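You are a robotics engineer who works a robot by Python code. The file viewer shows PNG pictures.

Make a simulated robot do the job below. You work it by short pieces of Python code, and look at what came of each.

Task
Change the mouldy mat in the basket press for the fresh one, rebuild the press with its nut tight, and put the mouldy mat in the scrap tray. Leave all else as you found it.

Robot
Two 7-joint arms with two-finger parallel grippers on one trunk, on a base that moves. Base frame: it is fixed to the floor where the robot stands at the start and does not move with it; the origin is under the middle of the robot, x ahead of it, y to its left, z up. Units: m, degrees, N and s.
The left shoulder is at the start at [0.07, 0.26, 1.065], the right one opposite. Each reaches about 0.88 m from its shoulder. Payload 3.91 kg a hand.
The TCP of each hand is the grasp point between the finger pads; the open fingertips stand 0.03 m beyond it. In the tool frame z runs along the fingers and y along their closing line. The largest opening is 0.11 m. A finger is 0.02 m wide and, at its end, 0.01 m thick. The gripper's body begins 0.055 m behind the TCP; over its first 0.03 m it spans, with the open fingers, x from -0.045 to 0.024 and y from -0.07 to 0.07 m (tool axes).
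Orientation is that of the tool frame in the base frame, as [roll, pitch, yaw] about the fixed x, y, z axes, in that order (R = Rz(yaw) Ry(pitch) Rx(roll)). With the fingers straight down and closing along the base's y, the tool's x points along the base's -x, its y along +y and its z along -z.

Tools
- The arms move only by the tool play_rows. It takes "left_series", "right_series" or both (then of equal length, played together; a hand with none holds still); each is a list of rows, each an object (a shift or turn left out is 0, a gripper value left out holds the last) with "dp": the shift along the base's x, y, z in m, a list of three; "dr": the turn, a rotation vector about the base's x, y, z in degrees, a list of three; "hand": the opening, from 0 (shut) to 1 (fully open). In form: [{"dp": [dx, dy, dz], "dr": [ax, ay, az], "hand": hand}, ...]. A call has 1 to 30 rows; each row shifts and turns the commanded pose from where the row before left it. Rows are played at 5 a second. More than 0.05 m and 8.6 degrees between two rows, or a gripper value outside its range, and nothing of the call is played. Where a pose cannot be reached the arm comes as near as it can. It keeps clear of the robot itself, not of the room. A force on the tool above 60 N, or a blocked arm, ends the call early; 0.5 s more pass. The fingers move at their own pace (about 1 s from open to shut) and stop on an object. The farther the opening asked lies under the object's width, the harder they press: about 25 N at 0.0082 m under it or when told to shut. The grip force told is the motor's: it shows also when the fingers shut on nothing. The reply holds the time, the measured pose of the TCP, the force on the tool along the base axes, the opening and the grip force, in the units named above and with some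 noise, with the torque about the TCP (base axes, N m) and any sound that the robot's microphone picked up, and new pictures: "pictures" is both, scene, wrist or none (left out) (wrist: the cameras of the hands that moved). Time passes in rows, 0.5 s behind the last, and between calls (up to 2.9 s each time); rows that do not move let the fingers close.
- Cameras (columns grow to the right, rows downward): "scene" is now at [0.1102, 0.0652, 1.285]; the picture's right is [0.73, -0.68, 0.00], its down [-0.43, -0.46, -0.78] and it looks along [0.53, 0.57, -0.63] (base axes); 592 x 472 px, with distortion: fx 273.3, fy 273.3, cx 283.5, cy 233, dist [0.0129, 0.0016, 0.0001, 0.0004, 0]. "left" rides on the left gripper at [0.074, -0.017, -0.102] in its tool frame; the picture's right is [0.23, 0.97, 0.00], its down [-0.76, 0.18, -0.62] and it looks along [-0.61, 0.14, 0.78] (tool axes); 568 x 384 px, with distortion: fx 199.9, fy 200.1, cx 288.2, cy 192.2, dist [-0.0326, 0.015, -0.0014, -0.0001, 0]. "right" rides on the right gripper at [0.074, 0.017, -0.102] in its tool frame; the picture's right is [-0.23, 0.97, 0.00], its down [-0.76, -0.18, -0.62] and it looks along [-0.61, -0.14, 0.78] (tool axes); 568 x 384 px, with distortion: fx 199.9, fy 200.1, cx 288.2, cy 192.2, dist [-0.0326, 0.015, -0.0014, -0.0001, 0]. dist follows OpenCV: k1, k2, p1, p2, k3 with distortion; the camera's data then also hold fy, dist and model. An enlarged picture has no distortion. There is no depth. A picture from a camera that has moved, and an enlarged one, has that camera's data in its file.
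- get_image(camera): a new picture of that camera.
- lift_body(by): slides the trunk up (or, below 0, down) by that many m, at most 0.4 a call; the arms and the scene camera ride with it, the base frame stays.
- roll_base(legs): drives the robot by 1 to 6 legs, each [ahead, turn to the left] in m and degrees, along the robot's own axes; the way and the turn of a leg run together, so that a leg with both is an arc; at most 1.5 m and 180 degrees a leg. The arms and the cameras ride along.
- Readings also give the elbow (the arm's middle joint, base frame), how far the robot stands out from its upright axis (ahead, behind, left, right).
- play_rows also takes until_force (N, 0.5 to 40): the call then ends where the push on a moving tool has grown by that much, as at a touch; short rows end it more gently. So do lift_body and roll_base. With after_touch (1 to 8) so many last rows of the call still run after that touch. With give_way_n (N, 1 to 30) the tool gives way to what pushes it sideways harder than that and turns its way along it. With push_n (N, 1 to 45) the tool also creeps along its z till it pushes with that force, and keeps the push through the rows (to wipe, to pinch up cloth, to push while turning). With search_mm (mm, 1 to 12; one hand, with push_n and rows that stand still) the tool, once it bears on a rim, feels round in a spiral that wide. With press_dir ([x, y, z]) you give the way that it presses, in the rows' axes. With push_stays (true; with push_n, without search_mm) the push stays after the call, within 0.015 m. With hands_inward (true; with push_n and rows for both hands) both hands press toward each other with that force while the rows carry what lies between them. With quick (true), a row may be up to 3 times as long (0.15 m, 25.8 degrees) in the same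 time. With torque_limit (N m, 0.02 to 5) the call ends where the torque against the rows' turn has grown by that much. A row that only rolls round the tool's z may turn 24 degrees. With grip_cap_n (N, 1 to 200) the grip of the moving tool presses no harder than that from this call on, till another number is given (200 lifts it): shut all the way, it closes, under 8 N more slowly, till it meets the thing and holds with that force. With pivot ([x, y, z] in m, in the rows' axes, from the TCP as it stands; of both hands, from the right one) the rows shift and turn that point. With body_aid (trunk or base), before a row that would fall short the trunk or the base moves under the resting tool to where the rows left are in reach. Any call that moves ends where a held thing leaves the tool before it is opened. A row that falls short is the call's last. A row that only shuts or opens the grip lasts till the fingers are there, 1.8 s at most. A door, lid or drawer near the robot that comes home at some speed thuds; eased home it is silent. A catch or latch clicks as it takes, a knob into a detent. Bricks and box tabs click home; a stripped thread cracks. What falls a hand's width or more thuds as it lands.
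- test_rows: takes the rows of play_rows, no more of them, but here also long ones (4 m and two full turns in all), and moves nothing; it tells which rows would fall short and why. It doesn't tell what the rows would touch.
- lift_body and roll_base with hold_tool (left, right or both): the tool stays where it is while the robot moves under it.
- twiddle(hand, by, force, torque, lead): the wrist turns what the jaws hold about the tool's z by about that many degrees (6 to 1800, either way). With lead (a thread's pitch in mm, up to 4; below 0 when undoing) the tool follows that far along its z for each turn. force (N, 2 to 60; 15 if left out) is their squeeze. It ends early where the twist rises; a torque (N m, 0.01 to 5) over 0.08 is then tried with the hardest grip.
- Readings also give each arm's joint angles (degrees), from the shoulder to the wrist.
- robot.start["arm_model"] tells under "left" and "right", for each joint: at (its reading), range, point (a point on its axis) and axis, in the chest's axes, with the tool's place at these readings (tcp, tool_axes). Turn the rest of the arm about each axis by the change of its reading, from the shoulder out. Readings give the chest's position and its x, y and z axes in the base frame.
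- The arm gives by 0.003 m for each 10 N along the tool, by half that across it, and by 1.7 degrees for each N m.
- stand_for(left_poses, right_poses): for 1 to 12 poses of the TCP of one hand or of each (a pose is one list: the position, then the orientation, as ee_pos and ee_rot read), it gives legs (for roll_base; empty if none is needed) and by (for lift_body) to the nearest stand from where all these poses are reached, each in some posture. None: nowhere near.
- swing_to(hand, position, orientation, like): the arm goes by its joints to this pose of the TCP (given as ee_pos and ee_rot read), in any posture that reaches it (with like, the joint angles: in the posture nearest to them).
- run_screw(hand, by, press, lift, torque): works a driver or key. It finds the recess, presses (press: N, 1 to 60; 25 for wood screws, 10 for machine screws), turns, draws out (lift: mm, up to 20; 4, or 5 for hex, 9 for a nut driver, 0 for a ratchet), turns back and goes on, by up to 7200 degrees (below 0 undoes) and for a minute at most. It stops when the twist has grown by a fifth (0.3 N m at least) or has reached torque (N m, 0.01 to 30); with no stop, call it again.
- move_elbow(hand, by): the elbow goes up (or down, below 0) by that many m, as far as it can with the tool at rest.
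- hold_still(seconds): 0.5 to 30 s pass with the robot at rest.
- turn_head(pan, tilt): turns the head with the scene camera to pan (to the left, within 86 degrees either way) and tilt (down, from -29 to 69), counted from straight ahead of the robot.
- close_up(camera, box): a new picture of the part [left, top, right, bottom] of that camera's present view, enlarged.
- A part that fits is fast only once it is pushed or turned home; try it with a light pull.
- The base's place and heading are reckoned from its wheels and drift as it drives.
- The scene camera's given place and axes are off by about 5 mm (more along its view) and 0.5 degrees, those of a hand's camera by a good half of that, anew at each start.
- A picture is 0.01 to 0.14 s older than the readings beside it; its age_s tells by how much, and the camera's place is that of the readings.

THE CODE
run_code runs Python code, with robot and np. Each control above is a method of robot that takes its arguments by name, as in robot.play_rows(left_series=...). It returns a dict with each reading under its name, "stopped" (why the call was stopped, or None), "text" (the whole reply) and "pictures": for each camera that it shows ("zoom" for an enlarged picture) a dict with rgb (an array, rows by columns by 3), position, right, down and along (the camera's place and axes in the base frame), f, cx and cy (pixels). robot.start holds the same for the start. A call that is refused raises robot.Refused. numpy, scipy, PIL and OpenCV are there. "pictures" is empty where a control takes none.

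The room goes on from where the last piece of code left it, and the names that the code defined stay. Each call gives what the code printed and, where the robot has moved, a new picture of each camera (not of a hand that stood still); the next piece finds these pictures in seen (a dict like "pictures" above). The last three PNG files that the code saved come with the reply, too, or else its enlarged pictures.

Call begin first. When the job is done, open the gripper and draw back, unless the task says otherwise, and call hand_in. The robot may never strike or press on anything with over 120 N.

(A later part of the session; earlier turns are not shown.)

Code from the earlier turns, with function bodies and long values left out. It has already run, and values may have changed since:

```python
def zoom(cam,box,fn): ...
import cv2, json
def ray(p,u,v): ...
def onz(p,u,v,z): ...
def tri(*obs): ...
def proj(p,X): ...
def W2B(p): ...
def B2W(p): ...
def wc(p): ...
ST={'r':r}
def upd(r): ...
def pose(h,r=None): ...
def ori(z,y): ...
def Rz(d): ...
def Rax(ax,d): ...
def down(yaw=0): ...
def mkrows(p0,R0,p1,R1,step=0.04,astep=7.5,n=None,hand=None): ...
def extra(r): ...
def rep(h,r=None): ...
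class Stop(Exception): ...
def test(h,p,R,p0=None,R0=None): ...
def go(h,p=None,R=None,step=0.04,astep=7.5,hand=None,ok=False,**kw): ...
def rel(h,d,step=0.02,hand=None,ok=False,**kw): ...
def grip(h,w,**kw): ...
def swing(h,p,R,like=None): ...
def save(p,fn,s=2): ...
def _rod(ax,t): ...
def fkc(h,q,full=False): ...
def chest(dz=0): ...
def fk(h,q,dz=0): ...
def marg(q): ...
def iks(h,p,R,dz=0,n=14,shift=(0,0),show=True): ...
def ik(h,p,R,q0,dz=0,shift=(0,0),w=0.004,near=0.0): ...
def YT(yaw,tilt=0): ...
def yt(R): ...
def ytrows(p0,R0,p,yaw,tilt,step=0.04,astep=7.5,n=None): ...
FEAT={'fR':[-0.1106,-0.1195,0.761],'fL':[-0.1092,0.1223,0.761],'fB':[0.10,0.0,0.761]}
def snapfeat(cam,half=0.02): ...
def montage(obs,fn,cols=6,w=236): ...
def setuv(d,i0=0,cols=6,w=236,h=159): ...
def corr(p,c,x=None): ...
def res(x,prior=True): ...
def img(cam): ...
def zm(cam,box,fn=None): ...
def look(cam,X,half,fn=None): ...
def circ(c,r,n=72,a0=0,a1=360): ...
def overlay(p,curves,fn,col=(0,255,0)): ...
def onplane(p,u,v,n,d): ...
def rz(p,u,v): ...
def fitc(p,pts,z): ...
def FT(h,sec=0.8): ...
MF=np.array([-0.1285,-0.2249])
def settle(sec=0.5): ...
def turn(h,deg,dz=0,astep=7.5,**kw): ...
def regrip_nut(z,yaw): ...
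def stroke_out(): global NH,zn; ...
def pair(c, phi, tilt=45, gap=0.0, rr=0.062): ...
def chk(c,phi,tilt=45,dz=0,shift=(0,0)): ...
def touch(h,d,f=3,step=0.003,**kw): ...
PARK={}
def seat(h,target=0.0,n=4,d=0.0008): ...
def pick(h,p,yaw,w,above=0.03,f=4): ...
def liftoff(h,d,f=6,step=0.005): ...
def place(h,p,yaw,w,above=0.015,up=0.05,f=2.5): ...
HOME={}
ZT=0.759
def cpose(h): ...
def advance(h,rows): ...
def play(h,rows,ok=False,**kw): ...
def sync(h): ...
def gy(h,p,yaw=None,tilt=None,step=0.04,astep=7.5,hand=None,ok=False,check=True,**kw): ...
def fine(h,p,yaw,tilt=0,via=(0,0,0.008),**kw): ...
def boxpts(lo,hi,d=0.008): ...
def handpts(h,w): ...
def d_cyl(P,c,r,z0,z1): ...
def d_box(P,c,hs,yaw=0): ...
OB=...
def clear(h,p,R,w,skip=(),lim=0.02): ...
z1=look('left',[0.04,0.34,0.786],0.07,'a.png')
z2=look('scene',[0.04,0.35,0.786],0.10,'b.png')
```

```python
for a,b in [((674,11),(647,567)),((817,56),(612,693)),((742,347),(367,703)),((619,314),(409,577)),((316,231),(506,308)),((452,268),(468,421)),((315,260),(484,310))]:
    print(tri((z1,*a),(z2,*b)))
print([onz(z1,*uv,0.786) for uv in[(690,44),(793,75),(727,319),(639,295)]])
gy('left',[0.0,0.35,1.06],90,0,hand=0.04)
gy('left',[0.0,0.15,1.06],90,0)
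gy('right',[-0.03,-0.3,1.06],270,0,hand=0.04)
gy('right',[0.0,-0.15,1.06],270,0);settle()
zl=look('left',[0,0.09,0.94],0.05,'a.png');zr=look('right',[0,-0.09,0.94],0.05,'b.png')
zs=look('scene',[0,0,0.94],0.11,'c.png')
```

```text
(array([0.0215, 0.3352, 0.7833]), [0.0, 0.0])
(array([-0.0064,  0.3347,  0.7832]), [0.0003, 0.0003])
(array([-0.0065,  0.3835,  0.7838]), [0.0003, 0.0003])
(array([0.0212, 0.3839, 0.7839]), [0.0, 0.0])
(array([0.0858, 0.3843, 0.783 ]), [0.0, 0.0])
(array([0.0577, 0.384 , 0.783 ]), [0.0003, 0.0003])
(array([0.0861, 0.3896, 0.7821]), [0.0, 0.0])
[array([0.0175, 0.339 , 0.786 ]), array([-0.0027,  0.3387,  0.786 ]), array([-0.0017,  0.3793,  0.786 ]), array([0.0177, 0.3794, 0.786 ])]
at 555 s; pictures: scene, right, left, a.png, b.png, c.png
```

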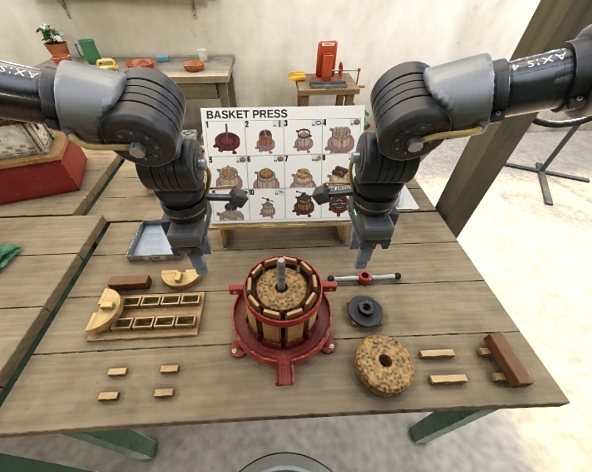

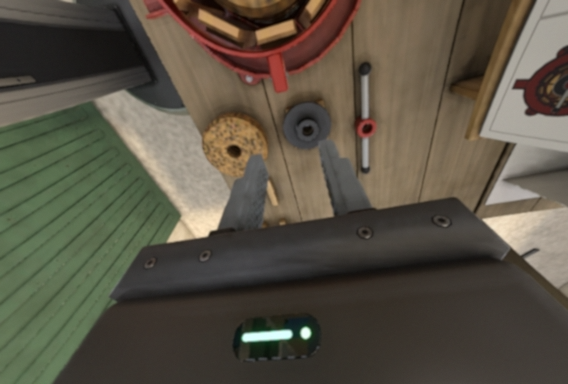

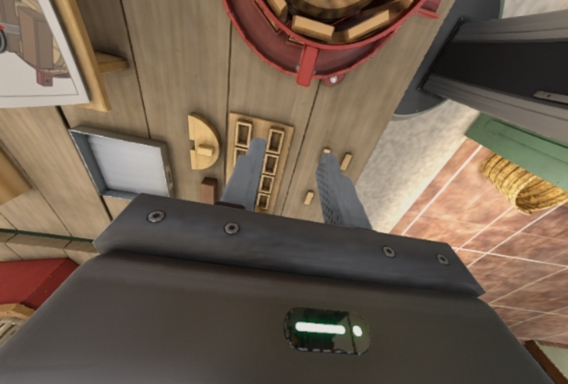

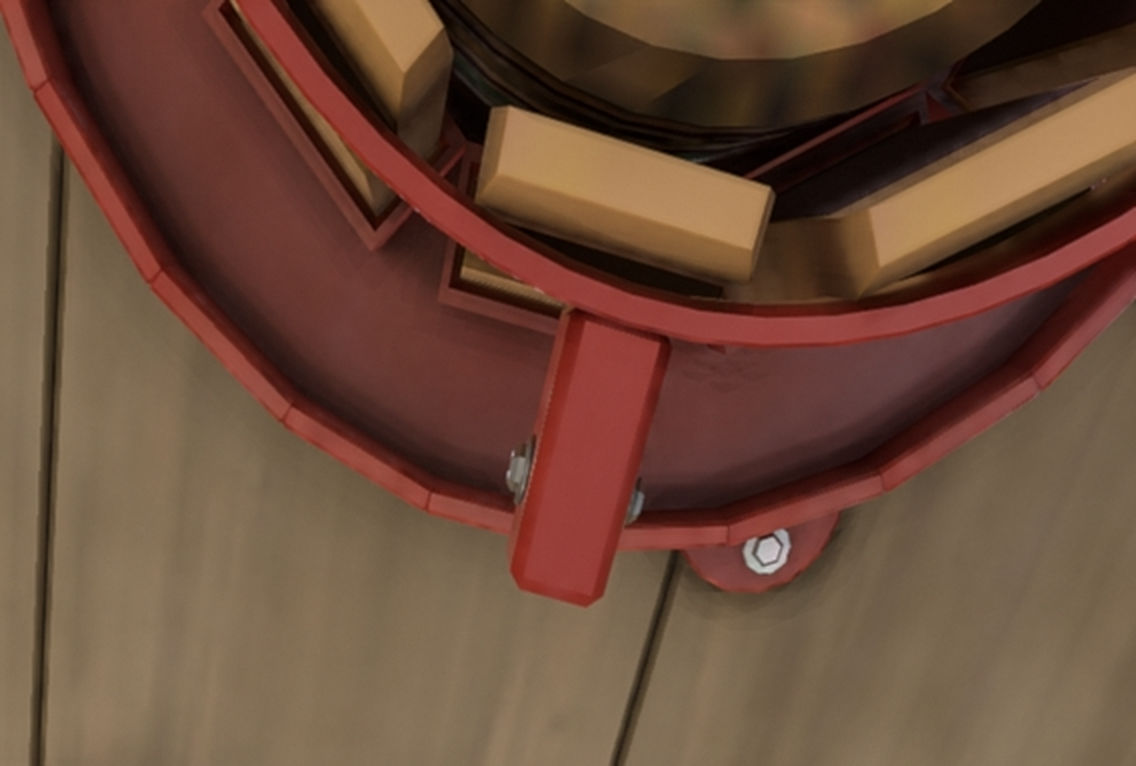

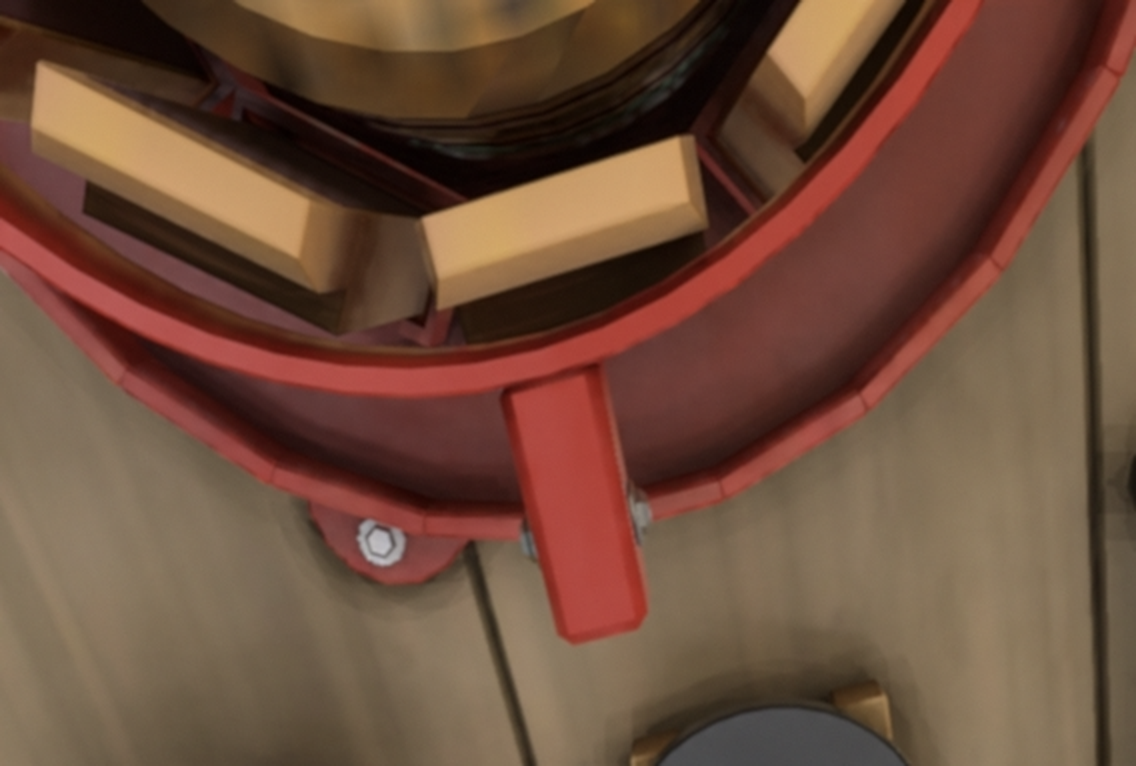

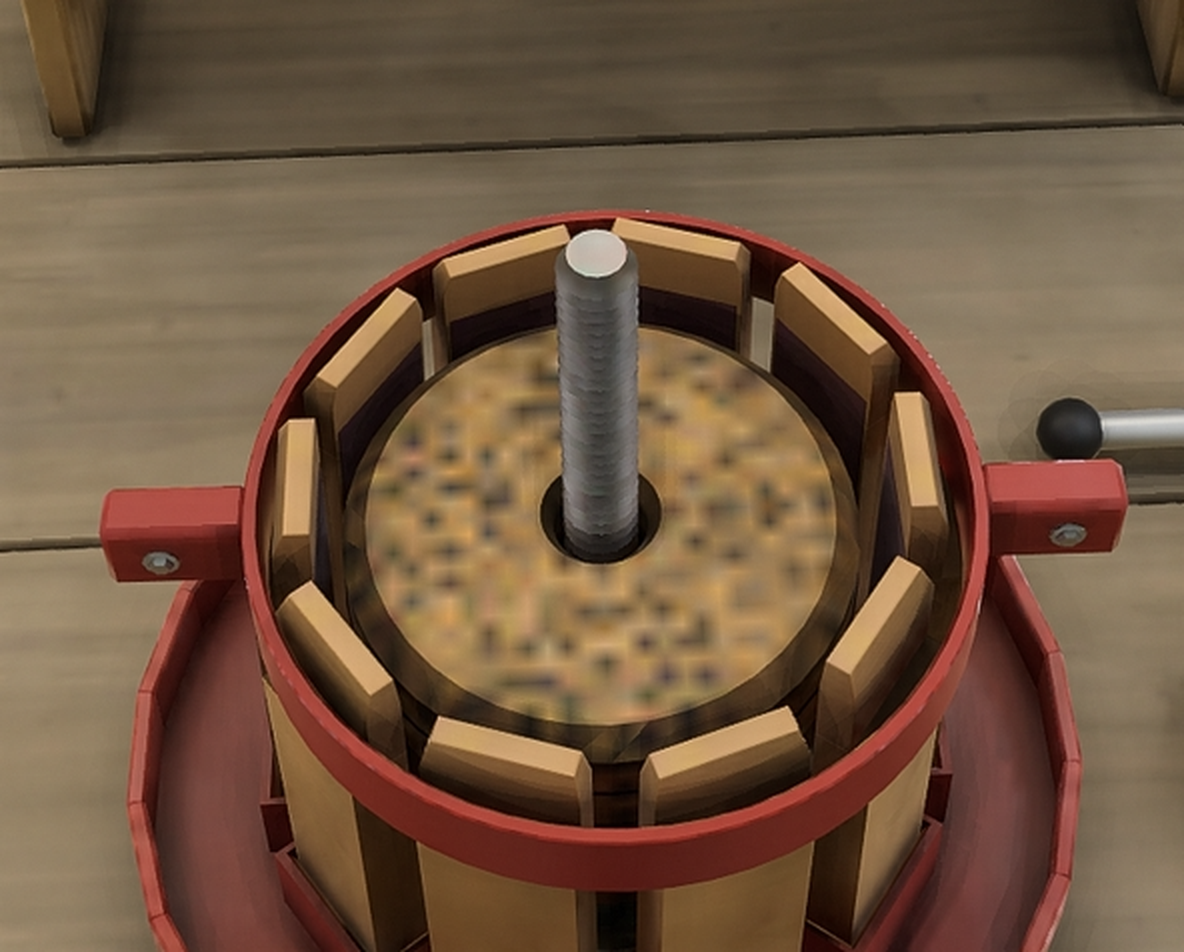

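```python
print('L ear',tri((zl,586,605),(zs,102,527)),tri((zl,520,589),(zs,108,492)),tri((zl,668,340),(zs,238,524)))
print('R ear',tri((zr,572,643),(zs,1124,498)),tri((zr,640,628),(zs,1117,461)),tri((zr,510,397),(zs,992,501)))
print('L stave top',tri((zl,511,107),(zs,313,419)),tri((zl,770,186),(zs,311,534)),tri((zl,496,170),(zs,286,420)),tri((zl,755,247),(zs,283,534)))
print('R stave top',tri((zr,679,137),(zs,893,393)),tri((zr,423,217),(zs,912,506)),tri((zr,690,203),(zs,922,392)),tri((zr,440,278),(zs,938,505)))
for z in(0.942,):
    print([onz(zl,*uv,z) for uv in[(586,605),(520,589),(668,340),(570,309)]]);print([onz(zr,*uv,z) for uv in[(572,643),(640,628),(510,397),(590,369)]])
print('bolts',onz(zl,767,549,0.767),onz(zr,381,542,0.767),FEAT['fL'],FEAT['fR'])
print('socket',[onz(zl,*uv,0.83) for uv in[(440,303),(374,250),(205,13)]])
print('mat',rz(zs,601,514),fitc(zs,[(541,514),(661,510),(601,563)],0.929))
```

```text
L ear (array([-0.0092,  0.1141,  0.9445]), [0.0001, 0.0001]) (array([0.0005, 0.114 , 0.9443]), [0.0004, 0.0004]) (array([-0.0105,  0.0827,  0.9457]), [0.0001, 0.0001])
R ear (array([-0.0093, -0.1226,  0.9399]), [0.0007, 0.0007]) (array([ 0.001 , -0.1229,  0.9399]), [0.0007, 0.0007]) (array([-0.0093, -0.0915,  0.9407]), [0.0005, 0.0005])
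L stave top (array([0.0145, 0.0661, 0.9503]), [0.0001, 0.0001]) (array([-0.0169,  0.0656,  0.95  ]), [0.0002, 0.0002]) (array([0.0148, 0.0721, 0.9501]), [0.0004, 0.0004]) (array([-0.0171,  0.0716,  0.9509]), [0.0001, 0.0001])
R stave top (array([ 0.0184, -0.0714,  0.9459]), [0.0005, 0.0005]) (array([-0.0137, -0.0716,  0.9467]), [0.0003, 0.0003]) (array([ 0.0183, -0.0779,  0.9462]), [0.0002, 0.0002]) (array([-0.0136, -0.0777,  0.9465]), [0.0003, 0.0003])
[array([-0.0095,  0.1146,  0.942 ]), array([0.0003, 0.1148, 0.942 ]), array([-0.011 ,  0.0826,  0.942 ]), array([0.0022, 0.0824, 0.942 ])]
[array([-0.0092, -0.1229,  0.942 ]), array([ 0.001 , -0.1232,  0.942 ]), array([-0.0093, -0.092 ,  0.942 ]), array([ 0.0019, -0.0915,  0.942 ])]
bolts [-0.0715  0.1202  0.767 ] [-0.0682 -0.1223  0.767 ] [-0.0701  0.1209  0.7666] [-0.07   -0.1211  0.7681]
socket [array([0.0195, 0.0887, 0.83  ]), array([0.0334, 0.0837, 0.83  ]), array([0.0685, 0.0585, 0.83  ])]
mat (0.0005, 0.9279) [ 0.     -0.0005  0.0142]
at 555 s; pictures: none, as the robot has not moved
```

```python
print(clear('right',np.array([-0.004,-0.1035,0.952]),YT(270),0.03))
gy('right',[-0.004,-0.1035,1.02],270,0,hand=0.032)
HOME['hoop']=pick('right',[-0.004,-0.1035,0.952],270,0.032,above=0.03)
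za=zm('right',[150,20,450,220],'a.png')
r=touch('right',[0,0,0.008],f=10,step=0.002);print(FT('right',2));rep('right')
zb=zm('right',[150,20,450,220],'b.png')
zl2=look('left',[0,0.09,0.94],0.05,'c.png')
```

```text
[(0.003, 'fing', 'hoop'), (0.009, 'cam', 'spindle'), (0.009, 'fing', 'st5'), (0.014, 'fing', 'st4'), (0.015, 'fing', 'st6')]
picked [-0.0037 -0.1022  0.9534] open 0.014 [-0.8  0.5 -0.2] [-0.02  0.03 -0.01]
(array([ 0.5052, -0.6963, -5.    ]), array([-0.3795,  0.0004,  0.    ]))
right p [-0.0032 -0.1041  0.9599] z [ 0.005 -0.003 -1.   ] y [1.    0.002 0.005] F [ 0.5 -0.7 -5. ] T [-0.38  0.    0.  ] open 0.0136 grip 24.5 q [106.3, 10.3, -118.4, 105.0, -61.7, 8.8, -89.6]
at 566 s; pictures: scene, right, a.png, b.png, c.png
```

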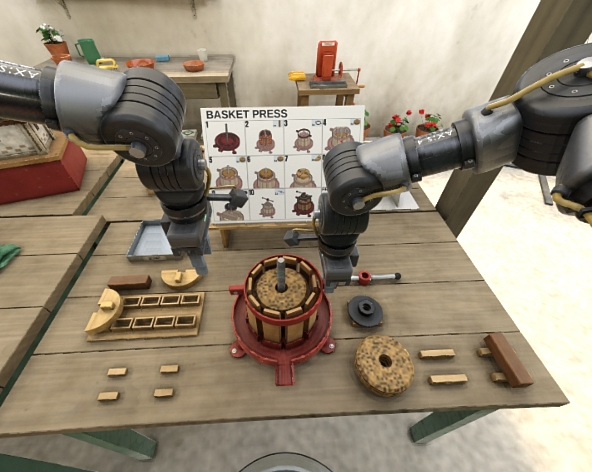

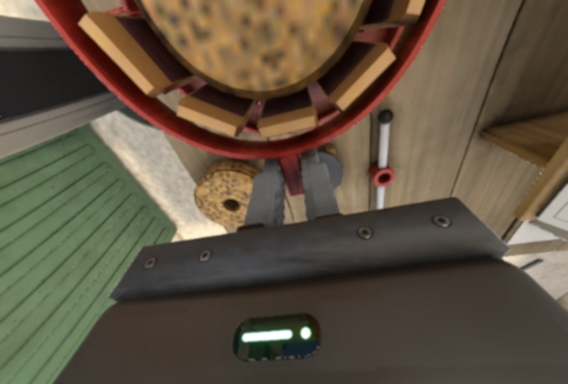

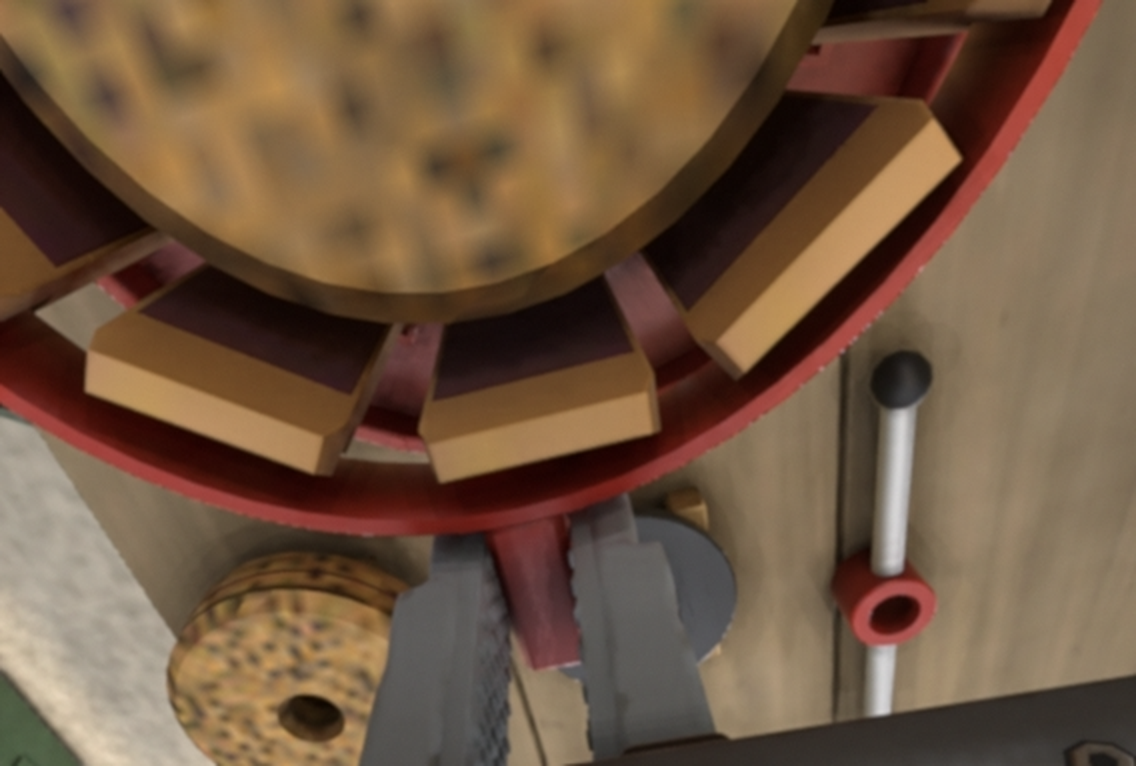

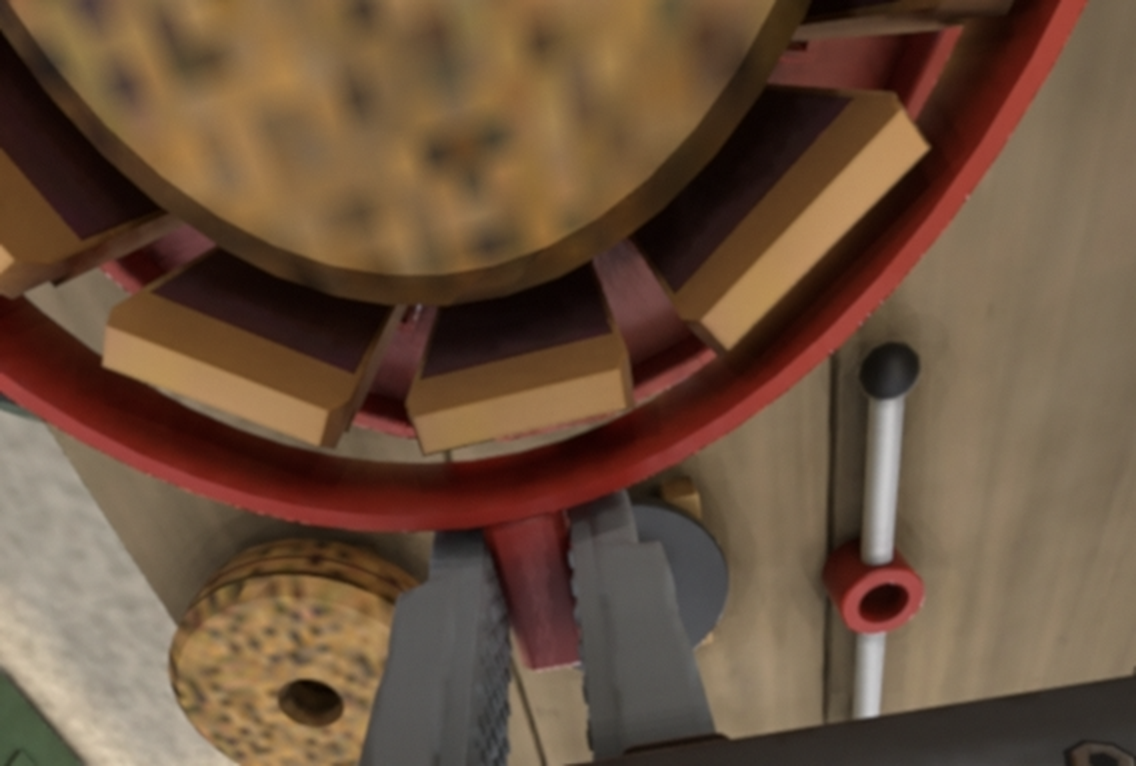

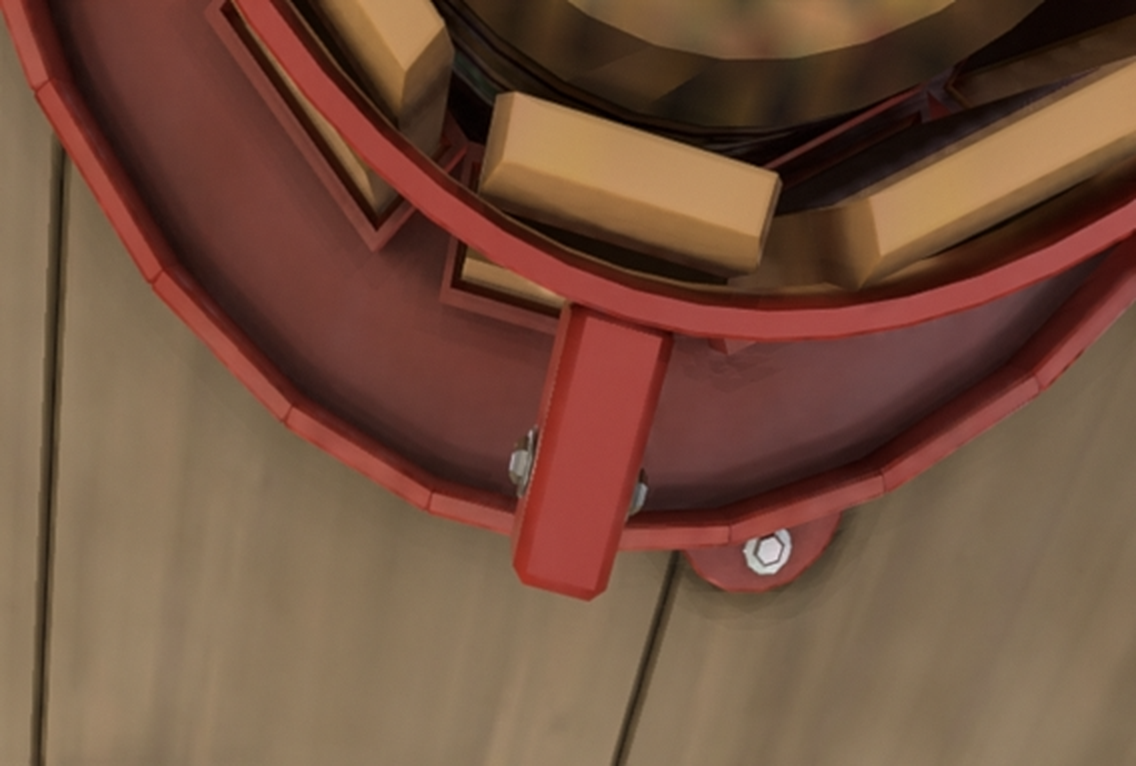

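```python
rel('right',[0,0,-0.0075],step=0.002);print(FT('right'))
grip('right',0.032);rel('right',[0,0,0.05],step=0.012)
gy('right',[-0.004,-0.16,1.04],270,0)
def pair(c,phi,tilt=40,gap=0.0,rr=0.062):
    # camera underneath; contact on the finger tip's upper (-x) edge
    out={}
    for h,y0,s in(('left',270,1),('right',90,-1)):
        R=YT(y0+phi,tilt);d=Rz(phi)@np.array([0,s,0.])
        contact=np.array(c,float)+d*(rr+gap)
        out[h]=(contact-R@np.array([-0.009,0,0.029]),R)
    return out
QS={'left':[62,43,-88,103,-32,8,54],'right':[66,40,-92,99,-32,14,51]}
def chk(P,w=0.006,dz=0,skip=(),lim=0.02):
    for h in P:
        q,e=ik(h,*P[h],QS[h],dz);pts=fk(h,q,dz)[2]
        print('   ',h[0],q.round(0).astype(int).tolist(),'m%.0f e%.3f'%(marg(q),e),'el',pts[3].round(2),clear(h,*P[h],w,skip,lim))
sk=('hoop','st0','st5')
OB['stack']=lambda P:d_cyl(P,[-0.125,-0.378],0.062,0.777,0.858)
for ph in(20,30,40,50): print('P0',ph);chk(pair([*MF,0.803],ph),skip=sk+('fresh',))
for ph in(0,15,30): print('P2',ph);chk(pair([-0.125,-0.378,0.803],ph),skip=sk+('stack',))
del OB['stack']
for ph in(0,-15): print('Q2',ph);chk(pair([-0.128,0.386,0.797],ph),skip=sk)
print('press');chk(pair([0,0,0.84],0),skip=sk)
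print('above');chk(pair([0,0,1.07],0),skip=sk)
```

```text
(array([0.9173, 0.2203, 0.    ]), array([ 0.3858, -0.0131, -0.07  ]))
P0 20
    l [40, 5, -82, 107, -47, -57, 77] m28 e0.000 el [-0.16  0.26  0.95] [(0.019, 'body', 'pan')]
    r [66, 57, -97, 97, -55, 23, 15] m29 e0.000 el [-0.23 -0.56  1.14] [(-0.021, 'fing', 'stack'), (-0.014, 'body', 'stack'), (-0.014, 'cam', 'stack')]
P0 30
    l [29, 3, -76, 109, -38, -71, 67] m26 e0.000 el [-0.22  0.25  0.91] []
    r [73, 51, -104, 91, -58, 29, 7] m26 e0.000 el [-0.19 -0.54  1.15] [(-0.014, 'body', 'stack'), (-0.01, 'fing', 'stack'), (-0.003, 'cam', 'stack')]
P0 40
    l [30, 1, -90, 109, -5, -79, 55] m24 e0.000 el [-0.21  0.24  0.91] []
    r [77, 44, -111, 85, -60, 33, -2] m24 e0.000 el [-0.15 -0.5   1.16] [(-0.014, 'body', 'stack'), (0.012, 'fing', 'stack')]
P0 50
    l [37, -4, -97, 106, -15, -87, 82] m19 e0.000 el [-0.18  0.2   0.94] []
    r [81, 36, -117, 79, -63, 38, -10] m21 e0.000 el [-0.12 -0.47  1.17] [(-0.007, 'body', 'stack')]
P2 0
    l [51, -16, -84, 69, -45, -29, 59] m7 e0.000 el [-0.13  0.12  1.02] [(-0.004, 'fing', 'fresh'), (0.005, 'cam', 'fresh')]
    r [56, 74, -88, 87, -53, 33, 9] m31 e0.000 el [-0.33 -0.61  1.17] [(0.018, 'fing', 'blockF')]
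P2 15
    l [41, -17, -80, 77, -40, -49, 61] m6 e0.000 el [-0.18  0.12  0.97] [(-0.006, 'fing', 'fresh'), (0.011, 'cam', 'fresh')]
    r [72, 64, -107, 76, -60, 40, -6] m24 e0.000 el [-0.26 -0.59  1.17] [(0.017, 'fing', 'blockF')]
P2 30
    l [31, -19, -81, 80, -18, -65, 51] m4 e0.000 el [-0.23  0.11  0.94] [(0.001, 'fing', 'fresh')]
    r [79, 53, -120, 67, -65, 47, -20] m19 e0.000 el [-0.2  -0.55  1.18] []
Q2 0
    l [38, 81, -74, 93, -47, 30, 12] m37 e0.000 el [-0.32  0.63  1.17] []
    r [49, -19, -84, 68, -46, -28, 55] m4 e0.000 el [-0.16 -0.11  1.01] []
Q2 -15
    l [63, 72, -98, 83, -57, 36, -3] m27 e0.000 el [-0.26  0.61  1.17] []
    r [38, -18, -80, 76, -40, -48, 56] m5 e0.000 el [-0.2  -0.11  0.97] []
press
    l [63, 38, -85, 103, -47, -3, 57] m37 e0.000 el [-0.11  0.46  1.1 ] [(0.002, 'fing', 'pan'), (0.008, 'fing', 'st1'), (0.008, 'fing', 'st9'), (0.014, 'body', 'st1'), (0.014, 'body', 'st9')]
    r [66, 34, -87, 98, -48, 1, 54] m36 e0.000 el [-0.13 -0.45  1.1 ] [(0.002, 'fing', 'pan'), (0.008, 'fing', 'st4'), (0.008, 'fing', 'st6'), (0.014, 'body', 'st4'), (0.014, 'body', 'st6')]
above
    l [98, 41, -91, 117, -51, 13, 86] m27 e0.000 el [-0.09  0.48  1.28] []
    r [98, 37, -92, 113, -51, 17, 82] m31 e0.000 el [-0.12 -0.47  1.29] []
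at 572 s; pictures: scene, right
```

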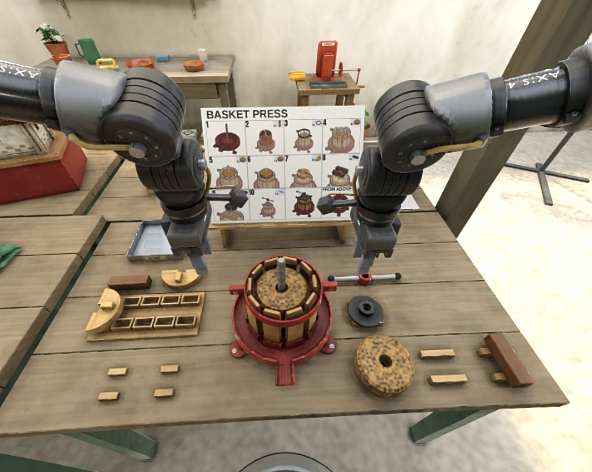

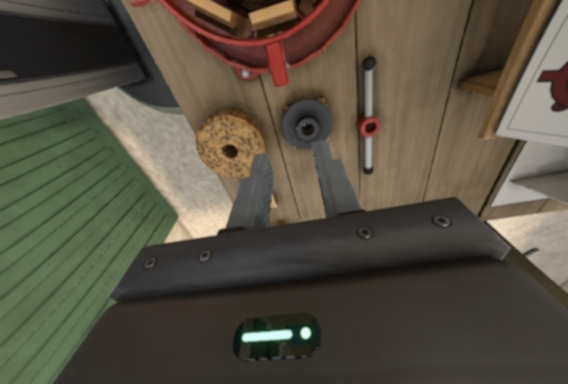

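```python
def hooppair(c,phi,tl,tr,yl=90,yr=270):
    # c: centre of the hoop's lower face
    out={}
    for h,y0,s,t in(('left',yl,1,tl),('right',yr,-1,tr)):
        R=YT(y0+phi,t);d=Rz(phi)@np.array([0,s,0.]);tt=np.radians(abs(t))
        tip=np.array(c,float)+d*(0.0875+0.01*np.cos(tt)+0.002)+[0,0,0.0025+0.01*np.sin(tt)]
        out[h]=(tip-R@np.array([0,0,0.03]),R)
    return out
def chk(P,w=0.006,dz=0,skip=(),lim=0.02):
    for h in P:
        best=None
        for q7 in(-120,0,60,120):
            q,e=ik(h,*P[h],QS[h][:6]+[q7],dz)
            if best is None or (e<1e-3,marg(q))>(best[1]<1e-3,marg(best[0])): best=(q,e)
        q,e=best;pts=fk(h,q,dz)[2]
        print('   ',h[0],q.round(0).astype(int).tolist(),'m%.0f e%.3f'%(marg(q),e),'el',pts[3].round(2),clear(h,*P[h],w,skip,lim))
OB['P0b']=lambda P:np.minimum(d_box(P,[-0.101,-0.225,0.768],[0.008,0.037,0.0095]),d_box(P,[-0.157,-0.225,0.768],[0.008,0.037,0.0095]))
OB['P2b']=lambda P:np.minimum(d_box(P,[-0.102,-0.3675,0.768],[0.008,0.037,0.0095]),d_box(P,[-0.158,-0.3675,0.768],[0.008,0.037,0.0095]))
OB['P3b']=lambda P:np.minimum(d_box(P,[-0.102,-0.511,0.768],[0.008,0.037,0.0095]),d_box(P,[-0.158,-0.511,0.768],[0.008,0.037,0.0095]))
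OB['Qb']=lambda P:np.min([d_box(P,[a,b,0.765],[0.008,0.021,0.006]) for a in(-0.105,-0.155) for b in(0.269,0.386)],0)
sk=('hoop','fresh','table')
for ph in(25,35,45): print('hoop P2',ph);chk(hooppair([-0.118,-0.382,ZT],ph,-40,0),w=0.03,skip=sk)
for ph in(0,-15): print('hoop Q2',ph);chk(hooppair([-0.125,0.386,ZT],ph,0,-40),w=0.03,skip=sk)
for b,ph in((0.328,0),(0.328,-15),(0.269,-15),(0.269,-25)): print('mat Q',b,ph);chk(pair([-0.13,b,0.797],ph),skip=sk)
```

```text
hoop P2 25
    l [37, -14, -88, 81, -26, -57, -116] m9 e0.000 el [-0.19  0.14  0.95] [(0.003, 'fing', 'P0b')]
    r [84, 60, -121, 98, -54, -8, -171] m1 e0.000 el [-0.23 -0.57  1.2 ] [(-0.005, 'fing', 'P3b'), (-0.002, 'fing', 'blockF')]
hoop P2 35
    l [34, -17, -92, 80, -13, -66, -118] m6 e0.000 el [-0.22  0.12  0.94] [(0.002, 'fing', 'P0b')]
    r [59, 60, -82, 93, -72, -16, 171] m1 e0.000 el [-0.25 -0.57  1.13] [(0.003, 'fing', 'blockF'), (0.008, 'fing', 'P3b')]
hoop P2 45
    l [32, -22, -98, 76, 1, -72, -118] m1 e0.000 el [-0.23  0.09  0.95] [(0.018, 'fing', 'P0b')]
    r [68, 58, -94, 92, -67, -12, 165] m7 e0.000 el [-0.23 -0.56  1.15] [(0.014, 'fing', 'blockF'), (0.017, 'fing', 'P3b')]
hoop Q2 0
    l [64, 75, -100, 110, -59, -18, -146] m25 e0.000 el [-0.27  0.62  1.18] []
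    r [51, -14, -91, 71, -41, -24, -122] m9 e0.000 el [-0.14 -0.14  1.01] [(-0.006, 'fing', 'Qb')]
hoop Q2 -15
    l [71, 71, -106, 107, -58, -15, -161] m11 e0.000 el [-0.25  0.61  1.18] [(0.02, 'body', 'plateR')]
    r [41, -14, -88, 80, -36, -45, -118] m9 e0.000 el [-0.18 -0.14  0.97] [(0.003, 'fing', 'Qb')]
mat Q 0.328 0
    l [34, 79, -70, 102, -44, 22, 20] m40 e0.000 el [-0.32  0.63  1.16] [(0.014, 'fing', 'Qb')]
    r [50, -10, -86, 81, -48, -29, 60] m13 e0.000 el [-0.14 -0.17  1.  ] [(0.014, 'fing', 'Qb')]
mat Q 0.328 -15
    l [58, 72, -91, 93, -54, 28, 7] m30 e0.000 el [-0.26  0.61  1.16] [(0.011, 'body', 'plateR'), (0.013, 'fing', 'Qb')]
    r [40, -9, -81, 88, -44, -49, 64] m14 e0.000 el [-0.18 -0.17  0.96] [(0.013, 'fing', 'Qb')]
mat Q 0.269 -15
    l [55, 69, -87, 101, -52, 21, 16] m32 e0.000 el [-0.25  0.6   1.14] []
    r [42, -1, -83, 99, -47, -49, 70] m22 e0.000 el [-0.17 -0.23  0.96] []
mat Q 0.269 -25
    l [65, 63, -97, 95, -56, 26, 8] m28 e0.000 el [-0.21  0.58  1.15] [(0.004, 'cam', 'plateR')]
    r [33, -2, -79, 101, -42, -62, 66] m21 e0.000 el [-0.22 -0.22  0.93] []
at 572 s; pictures: none, as the robot has not moved
```

```python
gy('left',[-0.03,0.3,1.08],90,0)
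gy('right',[-0.1,-0.28,1.0],270,0,hand=0.11)
gy('right',[MF[0],MF[1]-0.045,0.87],270,0);settle()
z1=look('right',[*MF,0.8175],0.03,'a.png')
def findhole(z,c,zt,r=0.0143):
    # fit the rim of the hole's chamfer: strongest dark-to-light step on rays from the guessed centre
    g=cv2.GaussianBlur(cv2.cvtColor(z['rgb'],cv2.COLOR_RGB2GRAY).astype(np.float32),(0,0),1.5)
    from scipy.ndimage import map_coordinates
    best=[]
    t=np.radians(np.arange(0,360,6));U=np.stack([np.cos(t),np.sin(t),0*t],1)
    def score(cc):
        a=proj(z,cc+U*(r-0.0006));b=proj(z,cc+U*(r+0.0006))
        d=map_coordinates(g,[b[:,1],b[:,0]],order=1,mode='nearest')-map_coordinates(g,[a[:,1],a[:,0]],order=1,mode='nearest')
        return np.clip(d,-15,15).mean()
    c=np.array([c[0],c[1],zt])
    for rad,st in((0.008,0.0006),(0.0008,0.0002)):
        G=[c+[x,y,0] for x in np.arange(-rad,rad+1e-9,st) for y in np.arange(-rad,rad+1e-9,st)]
        S=[score(x) for x in G];c=G[int(np.argmax(S))]
    return c,max(S)
c,s=findhole(z1,MF,0.8175);print(c,s)
overlay(z1,[circ(c,0.0143)],'a.png')
```

```text
[-0.1281 -0.2265  0.8175] 14.9725
at 577 s; pictures: scene, right, left, a.png
```

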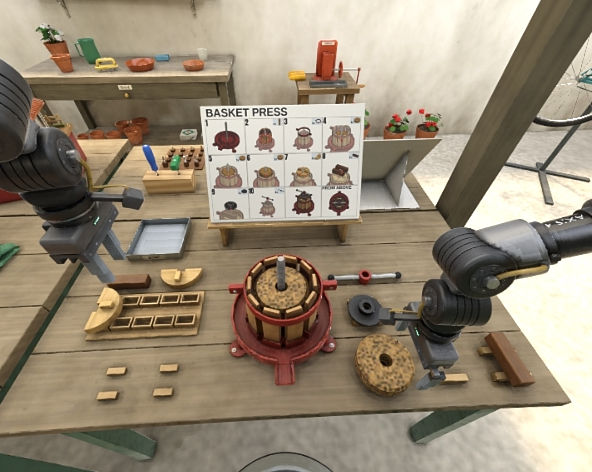

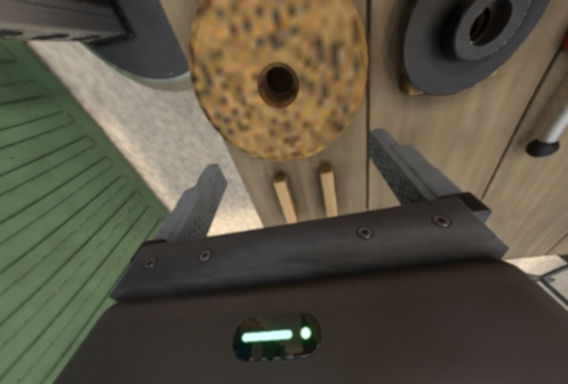

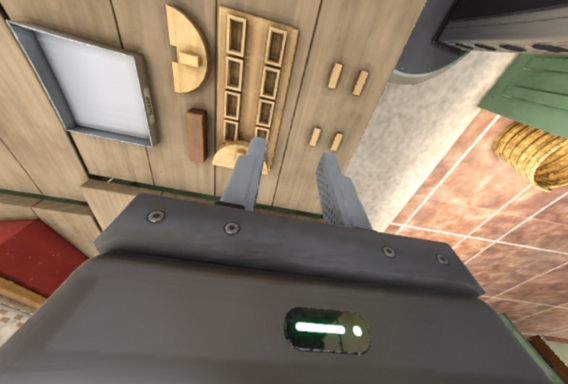

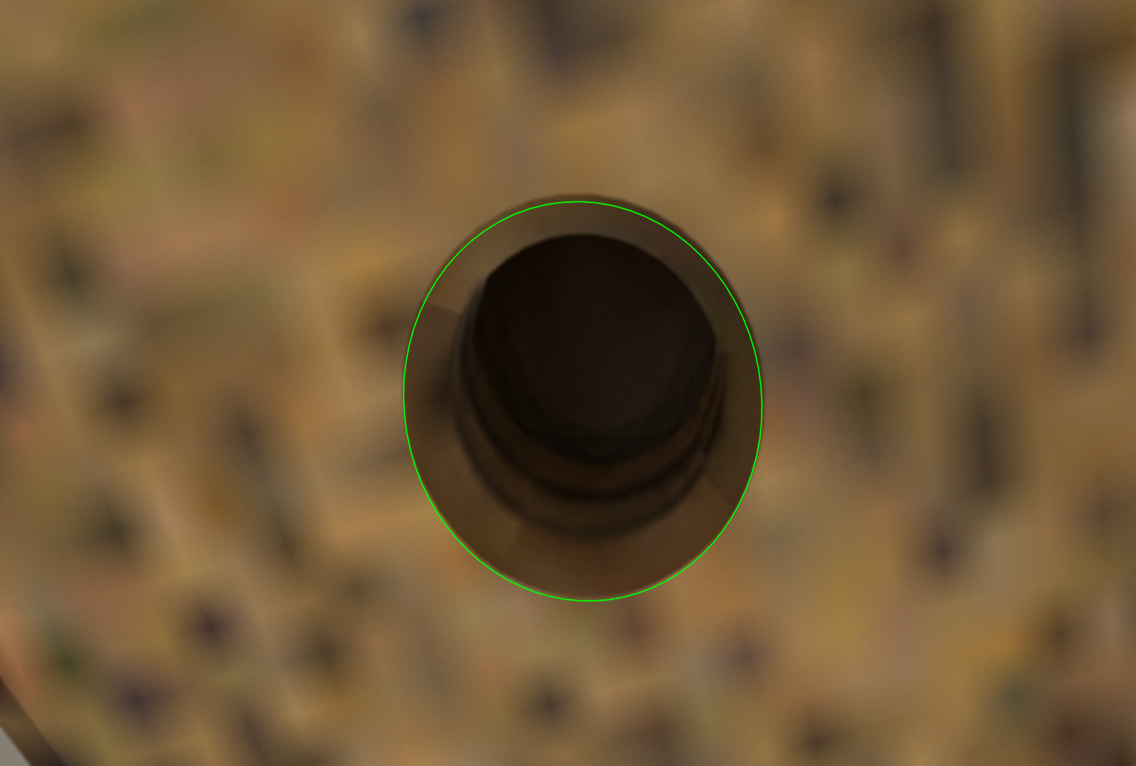

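```python
def matgrip(h,c,ztop,yaw):
    x=YT(yaw)[:,0];c=np.array([c[0],c[1],0.]);zt=ztop-0.005
    fine(h,c-0.045*x+[0,0,ztop+0.04],yaw,0,hand=0.11)
    r=touch(h,[0,0,-0.045],f=4,step=0.005)
    if r['stopped']: rep(h);raise Stop('touched on the way down')
    rel(h,0.0085*x,step=0.0015)
    for w in(0.105,0.094): grip(h,w)
    F,T=FT(h,.5);r=ST['r'];print('mat grip',pose(h)[0],r[h+'_opening'],r[h+'_finger_force'],F.round(1),T.round(2))
    if r[h+'_opening']<0.1035 or r[h+'_finger_force']<20: raise Stop('poor grip')
def matpos(h,zt_rel=0.005,fn=None):
    p,R=pose(h);g=p+0.0375*R[:,0]+[0,0,zt_rel]
    z=look(h,g,0.03);c,s=findhole(z,g,g[2])
    if fn: overlay(z,[circ(c,0.0143)],fn)
    return c,s,R.T@(c-p)
matgrip('right',c,0.8175,270)
print(matpos('right'))
rel('right',[0,0,0.025],step=0.004);print(FT('right'),matpos('right'))
gy('right',[-0.09,-0.36,0.85],270,0,step=0.012)
gy('right',[0.035,-0.4875,0.85],270,0,step=0.012);print(matpos('right',fn='a.png'),ST['r']['right_opening'])
```

```text
mat grip [-0.1289 -0.2645  0.8126] 0.0939 0.1 [-0.1 -1.5 -0.1] [-0.01 -0.01  0.02]
Traceback (most recent call last):
  File "code60", line 16, in <module>
    matgrip('right',c,0.8175,270)
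    ~~~~~~~^^^^^^^^^^^^^^^^^^^^^^
  File "code60", line 10, in matgrip
    if r[h+'_opening']<0.1035 or r[h+'_finger_force']<20: raise Stop('poor grip')
                                                          ^^^^^^^^^^^^^^^^^^^^^^^
Stop: poor grip
at 586 s; pictures: scene, right
```

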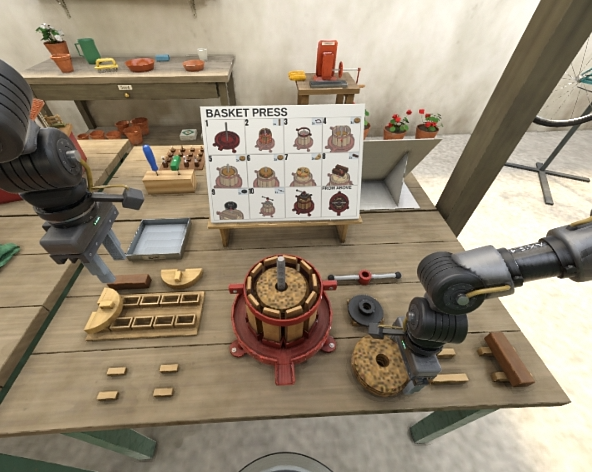

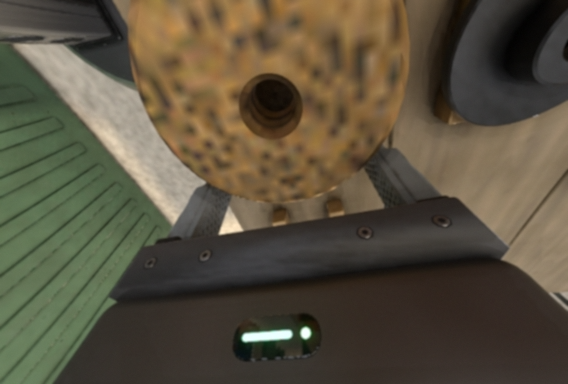

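```python
z1=look('right',[-0.128,-0.217,0.8175],0.03);c,s=findhole(z1,[-0.128,-0.217],0.8175);print(c,s,pose('right')[0],c-pose('right')[0])
z1=zm('right',[150,40,450,240],'a.png')
z2=look('scene',[-0.128,-0.233,0.80],0.08,'b.png')
```

```text
[-0.1282 -0.2182  0.8175] 14.998617 [-0.1289 -0.2645  0.8126] [0.0007 0.0463 0.0049]
at 586 s; pictures: a.png, b.png
```

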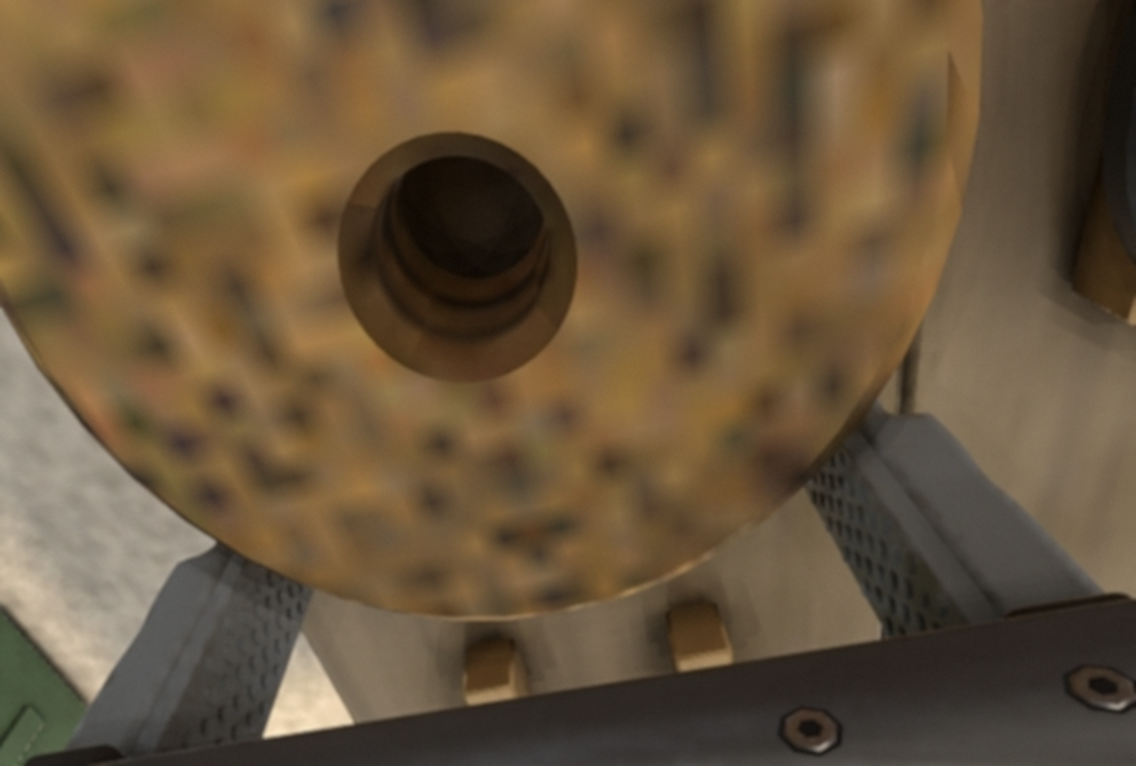

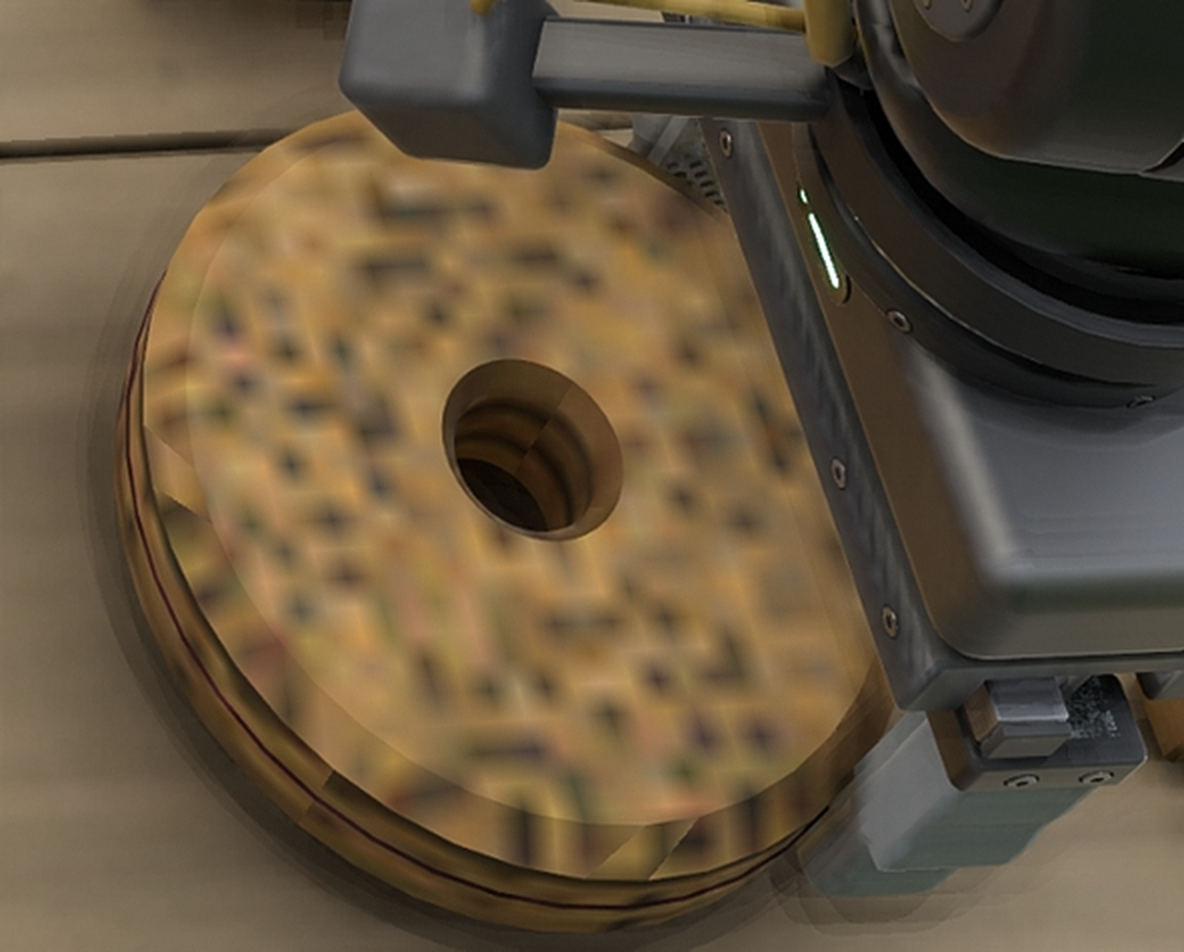

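```python
grip('right',0.11)
rel('right',[0,0.0125,0],step=0.0015);print(FT('right'))
print(matpos('right'))
for w in(0.106,0.103):
    grip('right',w);print(ST['r']['right_opening'],ST['r']['right_finger_force'])
if ST['r']['right_finger_force']>8:
    grip('right',0.099);print(ST['r']['right_opening'],ST['r']['right_finger_force'])
print(matpos('right'))
```

```text
(array([-0.4125, -1.2328,  1.1   ]), array([-0.0411,  0.0348,  0.08  ]))
(array([-0.1283, -0.2181,  0.8156]), np.float32(15.0), array([ 0.0337, -0.0006, -0.005 ]))
0.11 12.2
0.1099 19.4
0.1098 24.6
(array([-0.1279, -0.2186,  0.8171]), np.float32(15.0), array([ 0.0327, -0.    , -0.005 ]))
at 591 s; pictures: scene, right, 797_zoom.png, 802_zoom.png
```

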